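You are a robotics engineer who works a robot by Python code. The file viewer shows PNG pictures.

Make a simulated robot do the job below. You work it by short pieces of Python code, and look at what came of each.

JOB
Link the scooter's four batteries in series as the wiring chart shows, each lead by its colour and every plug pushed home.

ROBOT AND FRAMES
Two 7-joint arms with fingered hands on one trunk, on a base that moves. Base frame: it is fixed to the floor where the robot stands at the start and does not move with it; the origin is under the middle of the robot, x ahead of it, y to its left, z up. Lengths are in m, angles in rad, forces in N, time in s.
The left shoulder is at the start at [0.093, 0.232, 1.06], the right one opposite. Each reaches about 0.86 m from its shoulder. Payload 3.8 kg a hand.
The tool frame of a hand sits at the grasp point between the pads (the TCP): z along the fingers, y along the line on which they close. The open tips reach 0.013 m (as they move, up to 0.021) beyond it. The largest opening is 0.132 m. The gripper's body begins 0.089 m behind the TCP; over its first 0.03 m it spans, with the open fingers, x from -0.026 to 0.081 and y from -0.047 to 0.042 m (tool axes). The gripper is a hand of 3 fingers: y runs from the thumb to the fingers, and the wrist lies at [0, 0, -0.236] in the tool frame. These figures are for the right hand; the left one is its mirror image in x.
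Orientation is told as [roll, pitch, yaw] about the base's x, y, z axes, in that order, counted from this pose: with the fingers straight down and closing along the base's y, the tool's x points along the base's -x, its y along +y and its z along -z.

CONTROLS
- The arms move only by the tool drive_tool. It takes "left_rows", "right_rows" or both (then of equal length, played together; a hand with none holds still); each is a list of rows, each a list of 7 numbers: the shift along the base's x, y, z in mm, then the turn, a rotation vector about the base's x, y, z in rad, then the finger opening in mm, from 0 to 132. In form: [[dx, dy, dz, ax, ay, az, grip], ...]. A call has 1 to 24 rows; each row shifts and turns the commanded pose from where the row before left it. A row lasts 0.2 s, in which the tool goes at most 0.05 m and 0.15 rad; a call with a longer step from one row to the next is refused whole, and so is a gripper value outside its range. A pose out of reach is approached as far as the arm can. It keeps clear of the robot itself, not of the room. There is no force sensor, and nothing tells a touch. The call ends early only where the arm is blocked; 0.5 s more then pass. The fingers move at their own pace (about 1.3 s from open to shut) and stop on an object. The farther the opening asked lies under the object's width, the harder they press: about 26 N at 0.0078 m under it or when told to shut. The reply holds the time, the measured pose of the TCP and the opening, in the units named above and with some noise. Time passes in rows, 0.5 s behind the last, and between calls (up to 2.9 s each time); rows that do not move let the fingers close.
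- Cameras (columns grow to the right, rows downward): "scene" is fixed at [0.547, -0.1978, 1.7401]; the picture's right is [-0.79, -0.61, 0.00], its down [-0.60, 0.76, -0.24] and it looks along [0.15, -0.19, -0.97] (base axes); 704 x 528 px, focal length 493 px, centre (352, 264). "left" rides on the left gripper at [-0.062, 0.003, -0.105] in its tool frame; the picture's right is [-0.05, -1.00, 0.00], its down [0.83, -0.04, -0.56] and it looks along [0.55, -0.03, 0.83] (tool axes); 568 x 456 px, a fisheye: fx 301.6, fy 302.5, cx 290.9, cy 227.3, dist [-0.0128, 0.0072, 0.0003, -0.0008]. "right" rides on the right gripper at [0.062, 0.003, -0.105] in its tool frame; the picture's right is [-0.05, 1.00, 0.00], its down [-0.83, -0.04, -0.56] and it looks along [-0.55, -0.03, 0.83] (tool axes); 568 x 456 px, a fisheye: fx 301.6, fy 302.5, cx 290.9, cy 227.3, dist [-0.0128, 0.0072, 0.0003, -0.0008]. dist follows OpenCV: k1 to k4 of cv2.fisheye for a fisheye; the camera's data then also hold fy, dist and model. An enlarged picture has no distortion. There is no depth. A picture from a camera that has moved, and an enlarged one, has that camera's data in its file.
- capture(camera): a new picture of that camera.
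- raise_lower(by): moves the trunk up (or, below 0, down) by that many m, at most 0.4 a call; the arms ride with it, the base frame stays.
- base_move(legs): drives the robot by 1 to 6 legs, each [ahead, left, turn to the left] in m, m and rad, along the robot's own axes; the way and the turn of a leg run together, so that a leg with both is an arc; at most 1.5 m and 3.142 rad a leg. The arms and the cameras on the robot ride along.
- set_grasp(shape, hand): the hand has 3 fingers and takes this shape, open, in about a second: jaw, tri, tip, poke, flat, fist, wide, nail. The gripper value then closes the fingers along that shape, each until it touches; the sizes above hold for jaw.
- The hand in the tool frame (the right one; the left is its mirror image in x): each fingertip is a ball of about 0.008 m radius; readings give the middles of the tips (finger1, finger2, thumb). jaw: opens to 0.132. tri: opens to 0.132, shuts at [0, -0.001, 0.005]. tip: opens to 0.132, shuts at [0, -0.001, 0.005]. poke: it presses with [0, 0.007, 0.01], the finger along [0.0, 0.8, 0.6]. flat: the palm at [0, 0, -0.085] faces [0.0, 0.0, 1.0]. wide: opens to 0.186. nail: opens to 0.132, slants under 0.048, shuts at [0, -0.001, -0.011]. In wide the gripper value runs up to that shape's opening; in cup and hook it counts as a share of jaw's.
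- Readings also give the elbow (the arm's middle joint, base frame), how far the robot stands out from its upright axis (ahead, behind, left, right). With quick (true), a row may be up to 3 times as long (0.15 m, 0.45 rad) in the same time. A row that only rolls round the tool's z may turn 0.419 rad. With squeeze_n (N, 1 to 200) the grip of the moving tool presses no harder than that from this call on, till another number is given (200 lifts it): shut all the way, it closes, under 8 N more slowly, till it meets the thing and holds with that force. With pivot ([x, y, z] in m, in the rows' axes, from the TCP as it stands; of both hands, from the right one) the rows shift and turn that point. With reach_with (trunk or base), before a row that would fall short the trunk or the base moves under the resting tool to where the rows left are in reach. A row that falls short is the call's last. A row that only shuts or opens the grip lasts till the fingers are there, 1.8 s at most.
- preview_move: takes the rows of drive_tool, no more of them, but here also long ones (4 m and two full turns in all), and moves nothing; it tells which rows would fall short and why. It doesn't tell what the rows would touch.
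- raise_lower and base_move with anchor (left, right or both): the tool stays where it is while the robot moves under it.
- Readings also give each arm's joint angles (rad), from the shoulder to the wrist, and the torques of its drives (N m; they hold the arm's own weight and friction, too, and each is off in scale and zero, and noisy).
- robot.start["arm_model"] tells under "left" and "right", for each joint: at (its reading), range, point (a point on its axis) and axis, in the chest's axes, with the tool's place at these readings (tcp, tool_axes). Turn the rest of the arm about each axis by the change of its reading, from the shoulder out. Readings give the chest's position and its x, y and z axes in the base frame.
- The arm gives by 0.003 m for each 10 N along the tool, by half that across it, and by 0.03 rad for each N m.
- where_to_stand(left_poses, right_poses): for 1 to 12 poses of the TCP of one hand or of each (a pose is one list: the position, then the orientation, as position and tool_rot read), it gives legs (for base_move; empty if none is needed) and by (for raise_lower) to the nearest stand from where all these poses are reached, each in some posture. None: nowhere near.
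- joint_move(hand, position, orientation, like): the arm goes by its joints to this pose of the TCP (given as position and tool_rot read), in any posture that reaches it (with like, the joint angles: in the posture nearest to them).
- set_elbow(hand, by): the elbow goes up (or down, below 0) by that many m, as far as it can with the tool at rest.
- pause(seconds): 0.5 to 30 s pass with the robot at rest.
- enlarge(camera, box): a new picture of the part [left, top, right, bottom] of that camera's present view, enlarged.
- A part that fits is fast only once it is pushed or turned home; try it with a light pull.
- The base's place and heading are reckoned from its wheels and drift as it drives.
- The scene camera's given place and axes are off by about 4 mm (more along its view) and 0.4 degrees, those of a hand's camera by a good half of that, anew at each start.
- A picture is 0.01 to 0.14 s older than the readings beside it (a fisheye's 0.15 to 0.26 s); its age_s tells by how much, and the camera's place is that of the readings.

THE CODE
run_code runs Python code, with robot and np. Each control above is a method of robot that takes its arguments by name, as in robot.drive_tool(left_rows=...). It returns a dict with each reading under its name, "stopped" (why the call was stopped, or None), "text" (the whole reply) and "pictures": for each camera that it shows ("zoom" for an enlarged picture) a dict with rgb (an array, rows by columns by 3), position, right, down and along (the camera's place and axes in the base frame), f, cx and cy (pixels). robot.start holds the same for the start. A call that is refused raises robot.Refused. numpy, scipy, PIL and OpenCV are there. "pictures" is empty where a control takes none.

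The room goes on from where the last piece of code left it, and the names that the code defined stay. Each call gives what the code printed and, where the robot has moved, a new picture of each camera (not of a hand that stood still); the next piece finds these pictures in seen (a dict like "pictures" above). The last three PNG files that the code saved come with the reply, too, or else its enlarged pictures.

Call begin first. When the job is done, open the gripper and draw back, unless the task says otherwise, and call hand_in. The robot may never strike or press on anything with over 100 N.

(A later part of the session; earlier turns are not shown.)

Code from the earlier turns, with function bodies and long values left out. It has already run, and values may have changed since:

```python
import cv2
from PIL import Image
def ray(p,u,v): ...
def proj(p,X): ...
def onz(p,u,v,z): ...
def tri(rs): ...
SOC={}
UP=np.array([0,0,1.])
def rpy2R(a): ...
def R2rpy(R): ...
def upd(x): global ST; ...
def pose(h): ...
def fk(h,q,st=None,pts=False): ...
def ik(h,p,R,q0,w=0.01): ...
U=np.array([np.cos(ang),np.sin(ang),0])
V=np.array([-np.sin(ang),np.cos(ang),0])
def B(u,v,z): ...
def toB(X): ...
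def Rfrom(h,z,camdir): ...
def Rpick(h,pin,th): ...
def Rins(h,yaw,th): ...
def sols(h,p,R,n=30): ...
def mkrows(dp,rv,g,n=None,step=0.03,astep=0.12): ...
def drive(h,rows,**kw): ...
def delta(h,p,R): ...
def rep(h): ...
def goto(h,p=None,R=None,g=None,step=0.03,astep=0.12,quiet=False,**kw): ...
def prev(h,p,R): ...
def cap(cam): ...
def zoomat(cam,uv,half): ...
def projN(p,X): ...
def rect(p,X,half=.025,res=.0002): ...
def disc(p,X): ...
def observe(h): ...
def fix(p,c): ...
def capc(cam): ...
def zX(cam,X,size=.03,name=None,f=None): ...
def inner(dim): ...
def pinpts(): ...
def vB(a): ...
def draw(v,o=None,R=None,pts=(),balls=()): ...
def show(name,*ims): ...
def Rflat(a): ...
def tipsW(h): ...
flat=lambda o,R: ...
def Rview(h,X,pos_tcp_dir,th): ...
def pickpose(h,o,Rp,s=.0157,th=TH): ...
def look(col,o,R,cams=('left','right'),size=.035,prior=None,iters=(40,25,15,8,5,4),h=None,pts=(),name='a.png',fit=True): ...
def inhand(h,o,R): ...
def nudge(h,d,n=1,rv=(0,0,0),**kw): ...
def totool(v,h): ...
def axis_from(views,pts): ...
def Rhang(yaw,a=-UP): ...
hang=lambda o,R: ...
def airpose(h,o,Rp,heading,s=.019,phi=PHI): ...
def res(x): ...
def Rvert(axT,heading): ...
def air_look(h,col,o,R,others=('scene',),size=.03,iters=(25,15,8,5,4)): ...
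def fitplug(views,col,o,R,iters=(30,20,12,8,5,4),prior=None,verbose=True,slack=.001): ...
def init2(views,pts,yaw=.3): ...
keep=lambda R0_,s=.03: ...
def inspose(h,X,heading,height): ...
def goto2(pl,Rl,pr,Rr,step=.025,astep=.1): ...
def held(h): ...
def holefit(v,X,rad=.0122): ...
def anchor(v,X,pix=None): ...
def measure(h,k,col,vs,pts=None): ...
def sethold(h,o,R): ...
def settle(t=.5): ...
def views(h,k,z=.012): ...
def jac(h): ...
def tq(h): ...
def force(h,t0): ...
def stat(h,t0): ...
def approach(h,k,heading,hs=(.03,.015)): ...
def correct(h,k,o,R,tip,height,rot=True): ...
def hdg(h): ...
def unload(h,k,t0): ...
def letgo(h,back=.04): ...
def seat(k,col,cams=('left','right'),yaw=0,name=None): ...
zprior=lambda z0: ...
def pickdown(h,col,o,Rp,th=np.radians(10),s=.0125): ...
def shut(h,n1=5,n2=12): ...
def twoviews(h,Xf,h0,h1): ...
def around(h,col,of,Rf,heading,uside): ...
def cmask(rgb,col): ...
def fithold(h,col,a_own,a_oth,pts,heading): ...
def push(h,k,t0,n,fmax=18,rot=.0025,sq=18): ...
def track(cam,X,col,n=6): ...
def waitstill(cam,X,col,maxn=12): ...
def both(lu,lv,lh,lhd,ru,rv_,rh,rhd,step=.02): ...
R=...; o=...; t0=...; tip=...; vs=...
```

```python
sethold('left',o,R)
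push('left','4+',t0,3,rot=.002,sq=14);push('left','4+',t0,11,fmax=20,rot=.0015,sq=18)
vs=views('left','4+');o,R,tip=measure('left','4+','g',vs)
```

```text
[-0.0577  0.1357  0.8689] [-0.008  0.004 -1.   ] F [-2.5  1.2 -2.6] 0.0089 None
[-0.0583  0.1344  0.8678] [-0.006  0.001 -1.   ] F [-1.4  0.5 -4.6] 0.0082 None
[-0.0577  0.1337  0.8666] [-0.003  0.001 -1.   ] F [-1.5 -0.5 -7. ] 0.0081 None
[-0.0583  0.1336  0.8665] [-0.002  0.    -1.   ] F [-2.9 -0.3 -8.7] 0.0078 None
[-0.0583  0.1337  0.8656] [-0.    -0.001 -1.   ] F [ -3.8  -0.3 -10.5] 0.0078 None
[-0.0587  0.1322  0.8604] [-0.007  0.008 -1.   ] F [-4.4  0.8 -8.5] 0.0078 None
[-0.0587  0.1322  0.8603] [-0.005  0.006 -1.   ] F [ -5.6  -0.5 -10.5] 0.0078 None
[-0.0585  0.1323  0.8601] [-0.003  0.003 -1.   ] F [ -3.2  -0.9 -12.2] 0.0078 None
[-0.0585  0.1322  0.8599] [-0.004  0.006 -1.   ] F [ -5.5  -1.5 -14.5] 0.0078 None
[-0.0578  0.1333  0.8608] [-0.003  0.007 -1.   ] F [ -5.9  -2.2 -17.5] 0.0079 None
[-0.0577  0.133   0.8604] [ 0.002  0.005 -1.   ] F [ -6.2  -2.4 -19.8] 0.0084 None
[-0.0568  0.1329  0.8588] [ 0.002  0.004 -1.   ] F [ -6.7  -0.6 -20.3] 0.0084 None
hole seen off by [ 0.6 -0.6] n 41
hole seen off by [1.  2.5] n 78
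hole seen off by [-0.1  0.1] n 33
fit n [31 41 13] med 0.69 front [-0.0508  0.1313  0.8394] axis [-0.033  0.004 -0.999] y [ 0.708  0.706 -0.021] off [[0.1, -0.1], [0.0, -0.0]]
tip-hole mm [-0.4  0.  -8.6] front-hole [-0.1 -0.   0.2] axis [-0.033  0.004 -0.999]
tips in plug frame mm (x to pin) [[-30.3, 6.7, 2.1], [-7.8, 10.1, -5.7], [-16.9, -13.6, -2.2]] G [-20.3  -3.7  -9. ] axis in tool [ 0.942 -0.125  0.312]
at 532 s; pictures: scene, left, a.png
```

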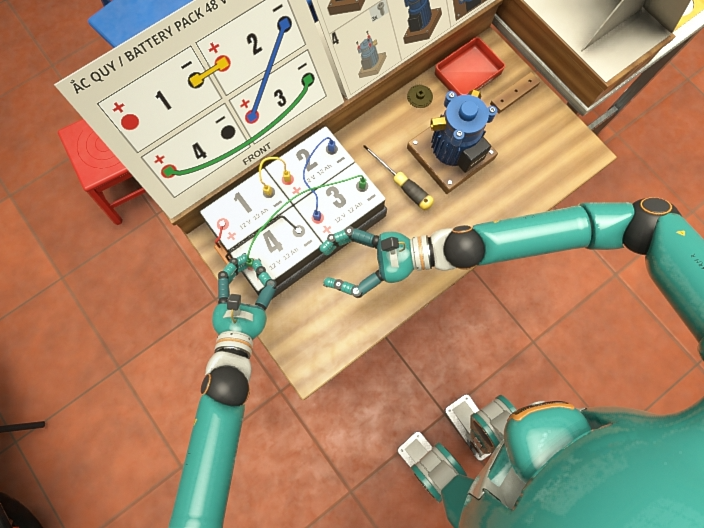

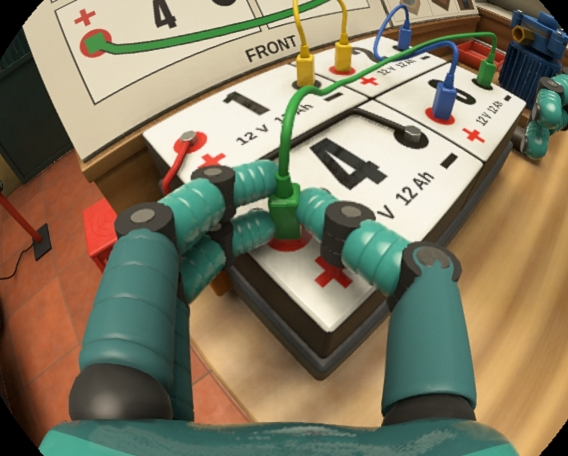

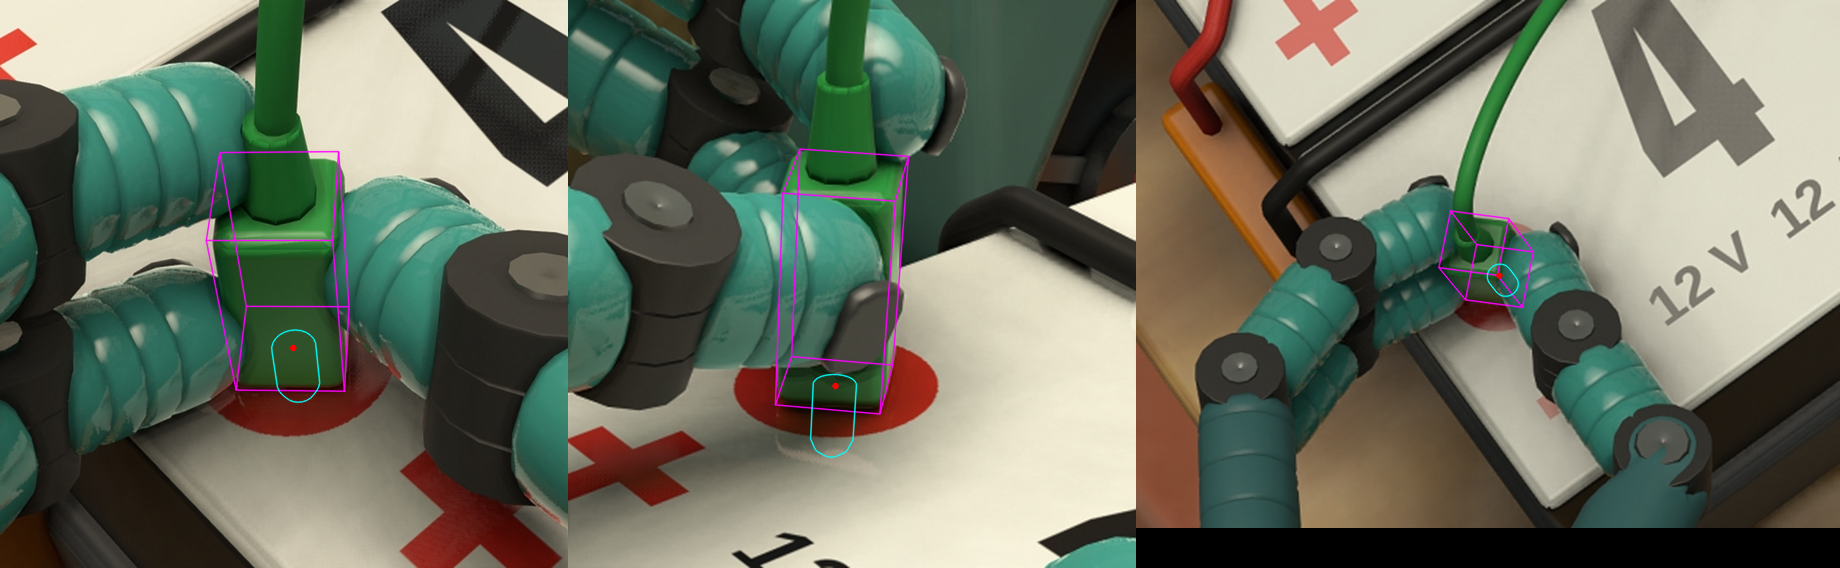

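```python
unload('left','4+',t0);letgo('left',.05)
goto2(B(-.19,.2,.89),Rins('left',-.7,.2),B(-.2,-.08,.87),Rins('right',.7,.1))
prev('right',B(-.185,-.09,.822),Rins('right',.6,0.));prev('left',B(-.185,.14,.822),Rins('left',-.6,0.))
goto2(B(-.185,.14,.822),Rins('left',-.6,0.),B(-.185,-.09,.822),Rins('right',.6,0.),step=.012)
settle()
ims={}
for cam in('right','left'):
    row=[]
    for k in('1-','2+','2-','3+','3-','4+'):
        z=zX(cam,SOC[k]+UP*.012,.024);im=np.ascontiguousarray(z['rgb']).astype(np.uint8).copy();cv2.putText(im,k,(10,40),0,1.2,(255,0,255),2);row.append(im)
    Image.fromarray(np.vstack([np.hstack(row[:3]),np.hstack(row[3:])])).save(cam+'_seats.png')
```

```text
[-0.0571  0.1332  0.859 ] [ 0.007 -0.003 -1.   ] F [ -6.2   1.8 -11.8] 0.0084 None
[-0.057   0.1332  0.8593] [ 0.004 -0.002 -1.   ] F [-3.8  1.4 -8. ] 0.0084 None
[-0.0571  0.1341  0.8595] [-0.003  0.003 -1.   ] F [-2.  -0.9 -3.2] 0.0083 None
[-0.0572  0.1344  0.8597] [-0.006  0.004 -1.   ] F [-3.3  2.5 -0.3] 0.008 None
[-0.057   0.1345  0.8599] [-0.007  0.004 -1.   ] F [-1.3  3.2  2.3] 0.0079 None
[-0.0569  0.1346  0.8599] [-0.004  0.004 -1.   ] F [0.7 1.3 1.9] 0.0078 None
left B [-0.0559  0.1348  0.8589] z [ 0.72  -0.604 -0.342] open 0.0318 q [ 0.99  1.08 -1.04  1.59  0.65 -0.06  2.05] el [-0.45  0.44  1.04]
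left B [-0.1895  0.2008  0.8882] z [ 0.75  -0.631 -0.198] open 0.0317 q [ 0.3   1.23 -0.48  1.99  0.6   0.05  2.01] el [-0.61  0.51  1.02]
  err [-0.6 -0.6  1.8] [-0.001  0.001 -0.   ]
right B [-0.2002 -0.078   0.8703] z [ 0.758  0.644 -0.103] open 0.0433 q [ 0.39  0.63 -0.58  2.01  0.09 -0.26  2.05] el [-0.59 -0.44  0.88]
  err [-0.4 -1.9 -0.3] [ 0.    -0.003 -0.004]
every row is in reach
right fingertips at the last pose, as now bent (base frame): [[0.661, -0.466, 0.834], [0.662, -0.466, 0.81], [0.64, -0.409, 0.822]]
every row is in reach
left fingertips at the last pose, as now bent (base frame): [[0.726, -0.205, 0.835], [0.727, -0.206, 0.811], [0.689, -0.236, 0.823]]
left B [-0.1852  0.1381  0.8228] z [ 0.821 -0.571  0.001] open 0.0317 q [ 0.24  0.73 -0.46  1.79  0.43  0.17  1.76] el [-0.63  0.42  0.9 ]
  err [ 0.7  1.8 -0.8] [0.001 0.    0.007]
right B [-0.1833 -0.0905  0.8214] z [0.825 0.565 0.001] open 0.0433 q [ 0.29  0.42 -0.48  1.78 -0.03 -0.01  1.96] el [-0.63 -0.38  0.84]
  err [-1.5  0.9  0.6] [-0.002  0.001  0.   ]
at 542 s; pictures: scene, right, left, right_seats.png, left_seats.png
```

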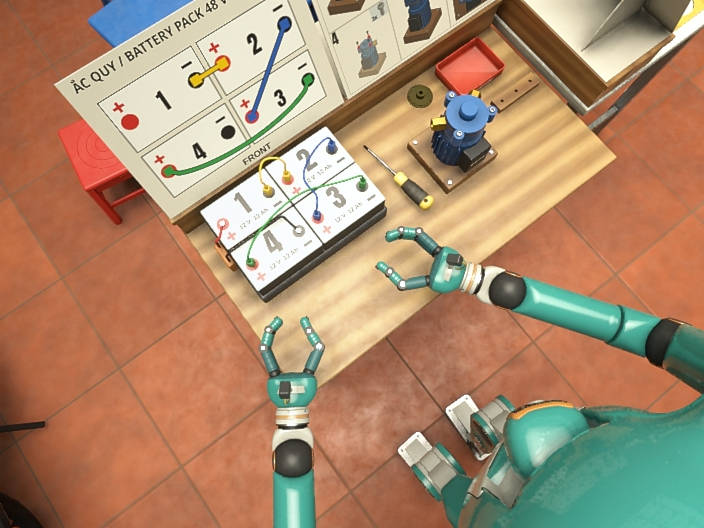

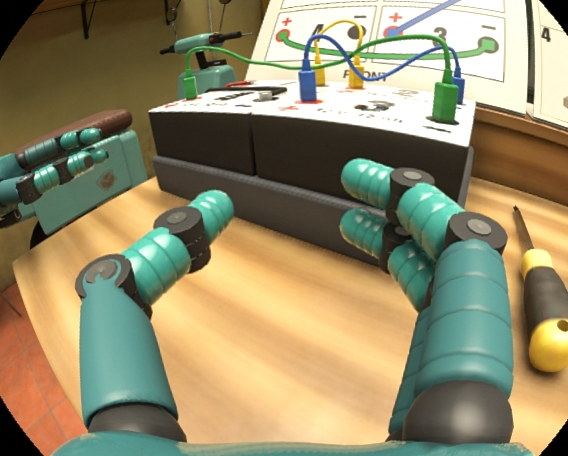

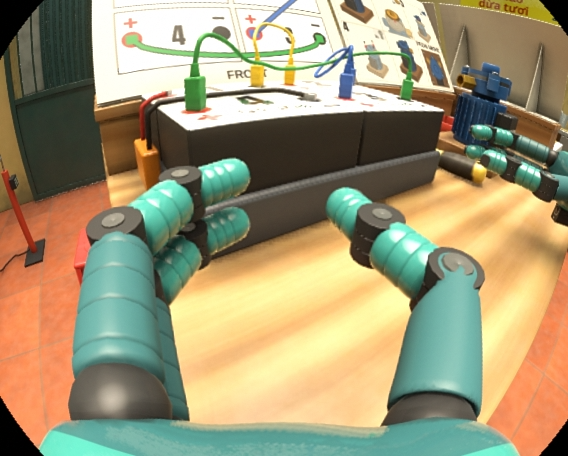

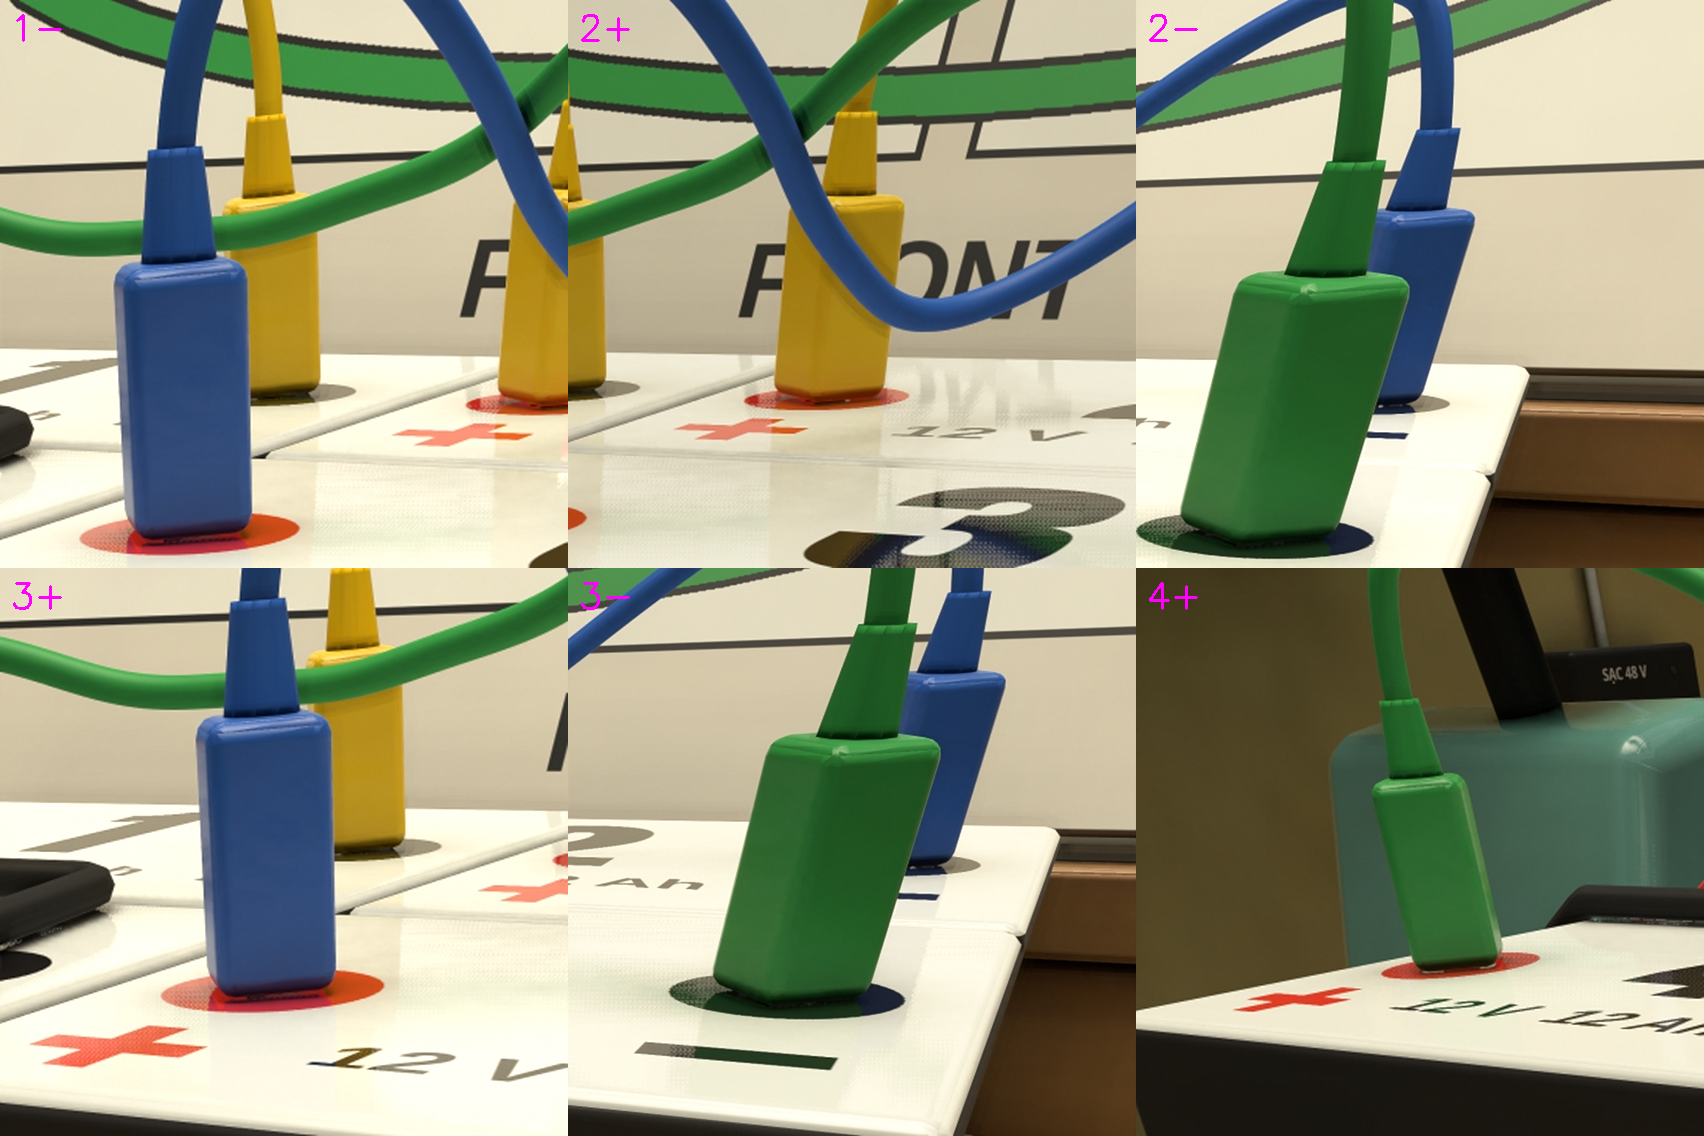

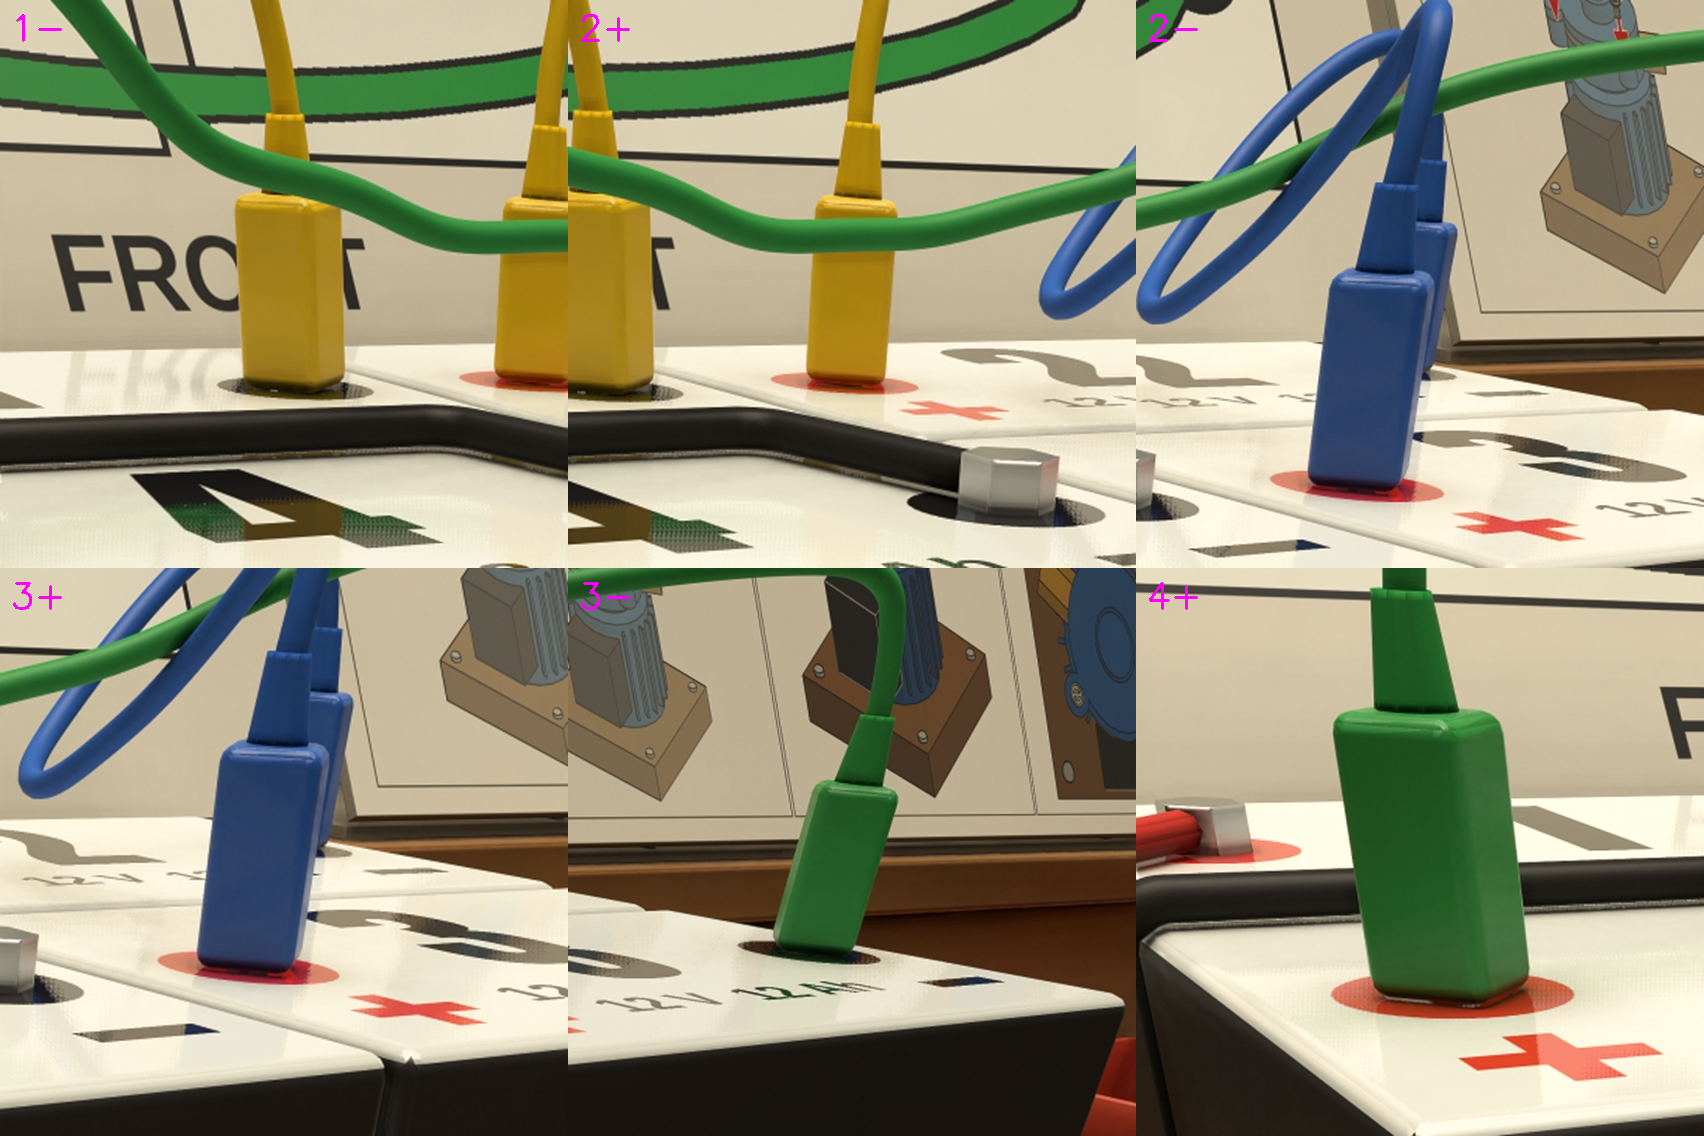

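```python
import inspect
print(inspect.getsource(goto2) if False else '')
r=goto2(B(-.30,.2,.93),Rins('left',-.7,.2),B(-.30,-.17,.93),Rins('right',.7,.2))
print(r['text'] if isinstance(r,dict) else r)
```

```text
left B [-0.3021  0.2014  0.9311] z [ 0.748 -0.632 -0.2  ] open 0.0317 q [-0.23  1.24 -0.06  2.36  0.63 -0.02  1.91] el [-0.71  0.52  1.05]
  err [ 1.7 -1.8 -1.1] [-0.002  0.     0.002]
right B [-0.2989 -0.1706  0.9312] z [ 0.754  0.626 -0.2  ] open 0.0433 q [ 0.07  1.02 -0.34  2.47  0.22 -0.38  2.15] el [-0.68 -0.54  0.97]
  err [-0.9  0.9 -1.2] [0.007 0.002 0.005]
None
at 544 s; pictures: scene, right, left
```

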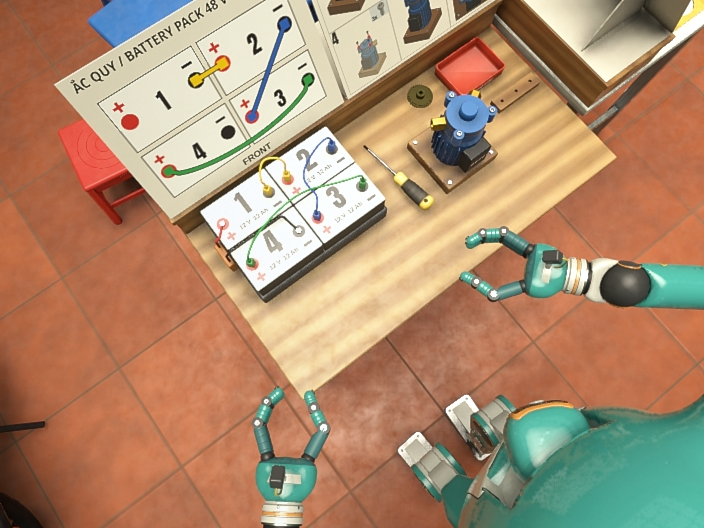

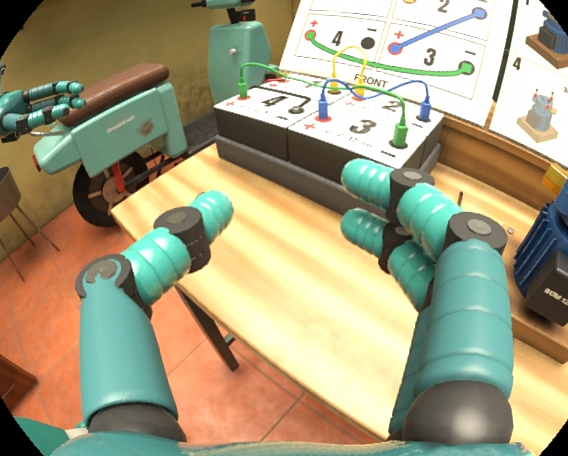

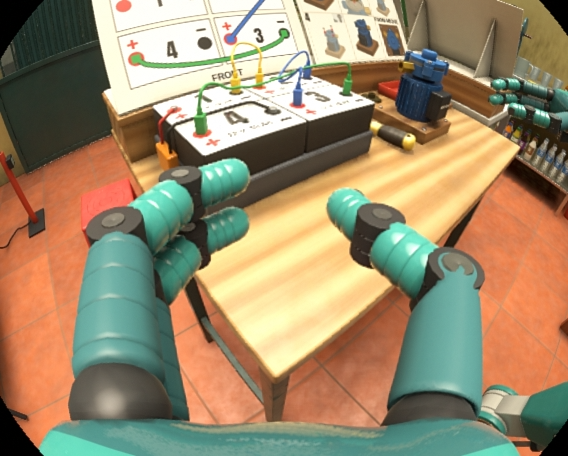

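```python
r=robot.drive_tool(left_rows=[[0,0,0,0,0,0,132]],right_rows=[[0,0,0,0,0,0,132]],squeeze_n=200)
print(r['text'][:800])
robot.pause(seconds=3)
a=robot.enlarge(camera='scene',box=[90,0,420,310])
b=robot.enlarge(camera='right',box=[210,20,460,200])
c=robot.enlarge(camera='left',box=[140,20,390,200])
```

```text
clock: 545.5
left_position: [0.6073, -0.1277, 0.9308]
left_tool_rot: [0.004, -1.372, -0.965]
left_opening: 0.1306
left_shape: tip
left_fingertips: [[-0.0121, 0.074, 0.0054], [0.0116, 0.0734, 0.0055], [0.0004, -0.0754, 0.0041]]
left_joint angles: [-0.23, 1.237, -0.061, 2.358, 0.627, -0.017, 1.913]
left_joint torques: [0.8, 9.56, 6.42, 3.39, -0.04, 0.7, -0.01]
left_elbow: [0.2906, 0.2841, 1.0472]
right_position: [0.5161, -0.4881, 0.9313]
right_tool_rot: [0.041, 1.369, -2.665]
right_opening: 0.1316
right_shape: tip
right_fingertips: [[0.0125, 0.0734, 0.0052], [-0.012, 0.0741, 0.0045], [-0.0005, -0.0761, 0.0039]]
right_joint angles: [0.068, 1.014, -0.335, 2.471, 0.222, -0.379, 2.15]
right_joint torques: [2.77, 9.27, 3.66, 4.63, -0.23, 0.89, -0.07]
right_elbow: [0.0542, -0.7478, 0.9672]
left jo
at 549 s; pictures: scene, right, left, 1234_zoom.png, 1235_zoom.png, 1236_zoom.png
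```

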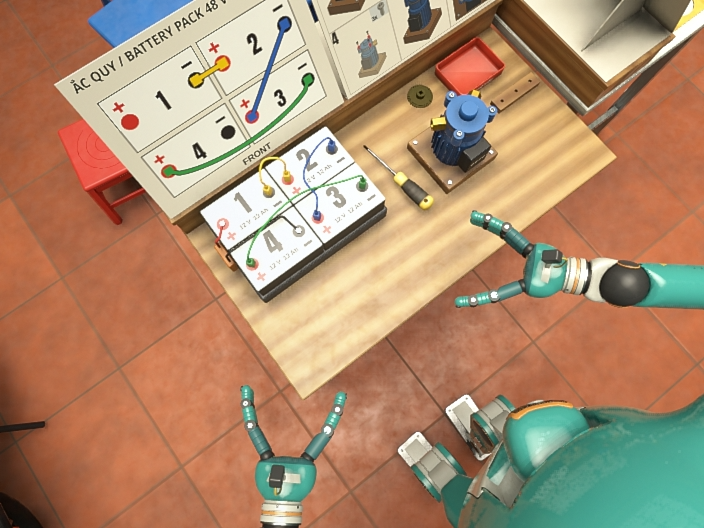

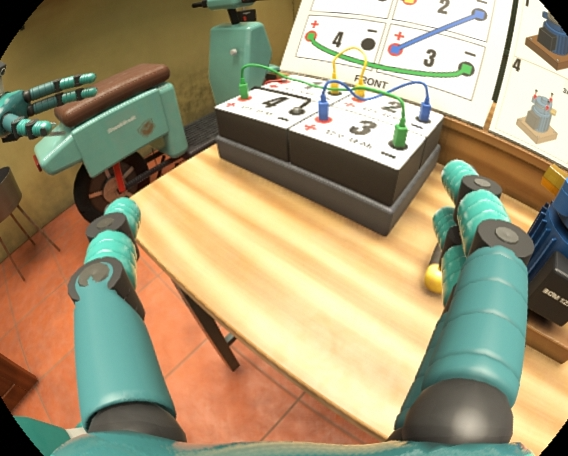

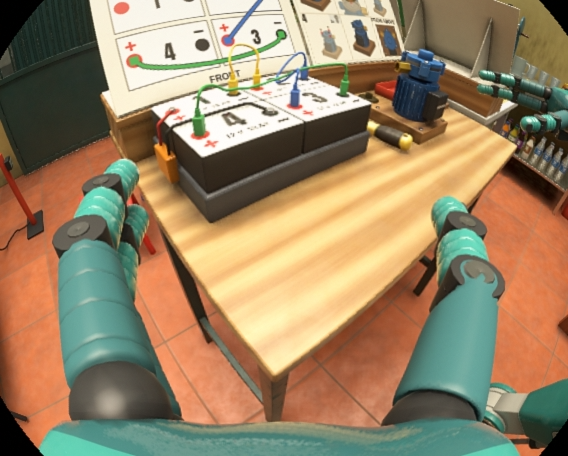

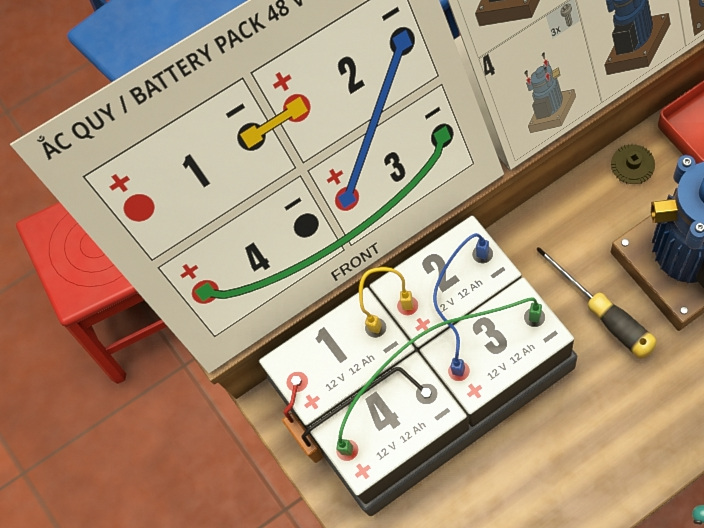

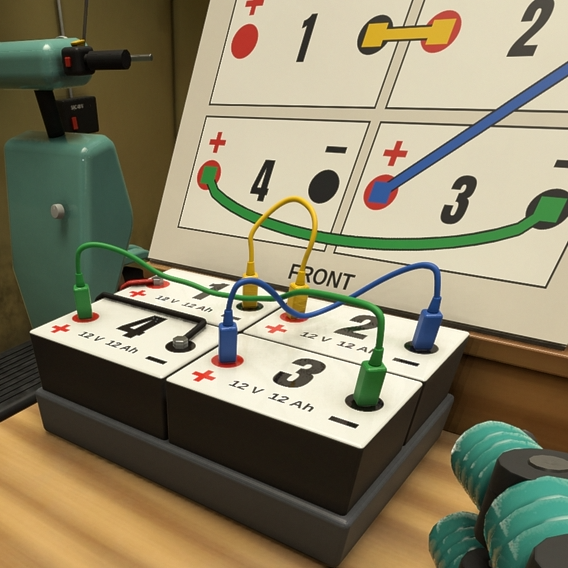

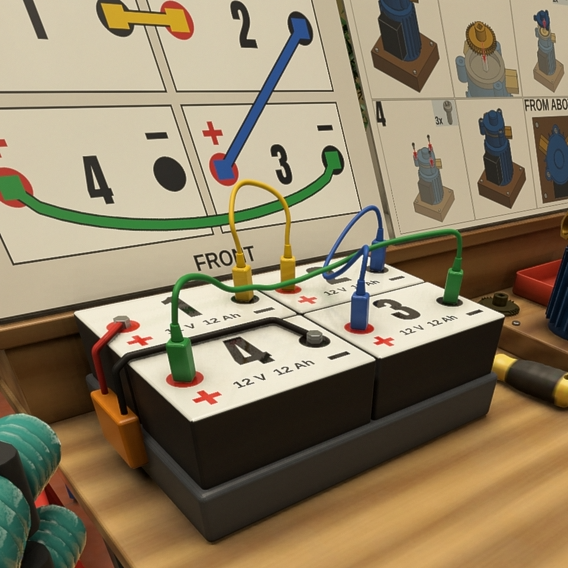

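Request:
hand_in()

```text
Handed in.
```

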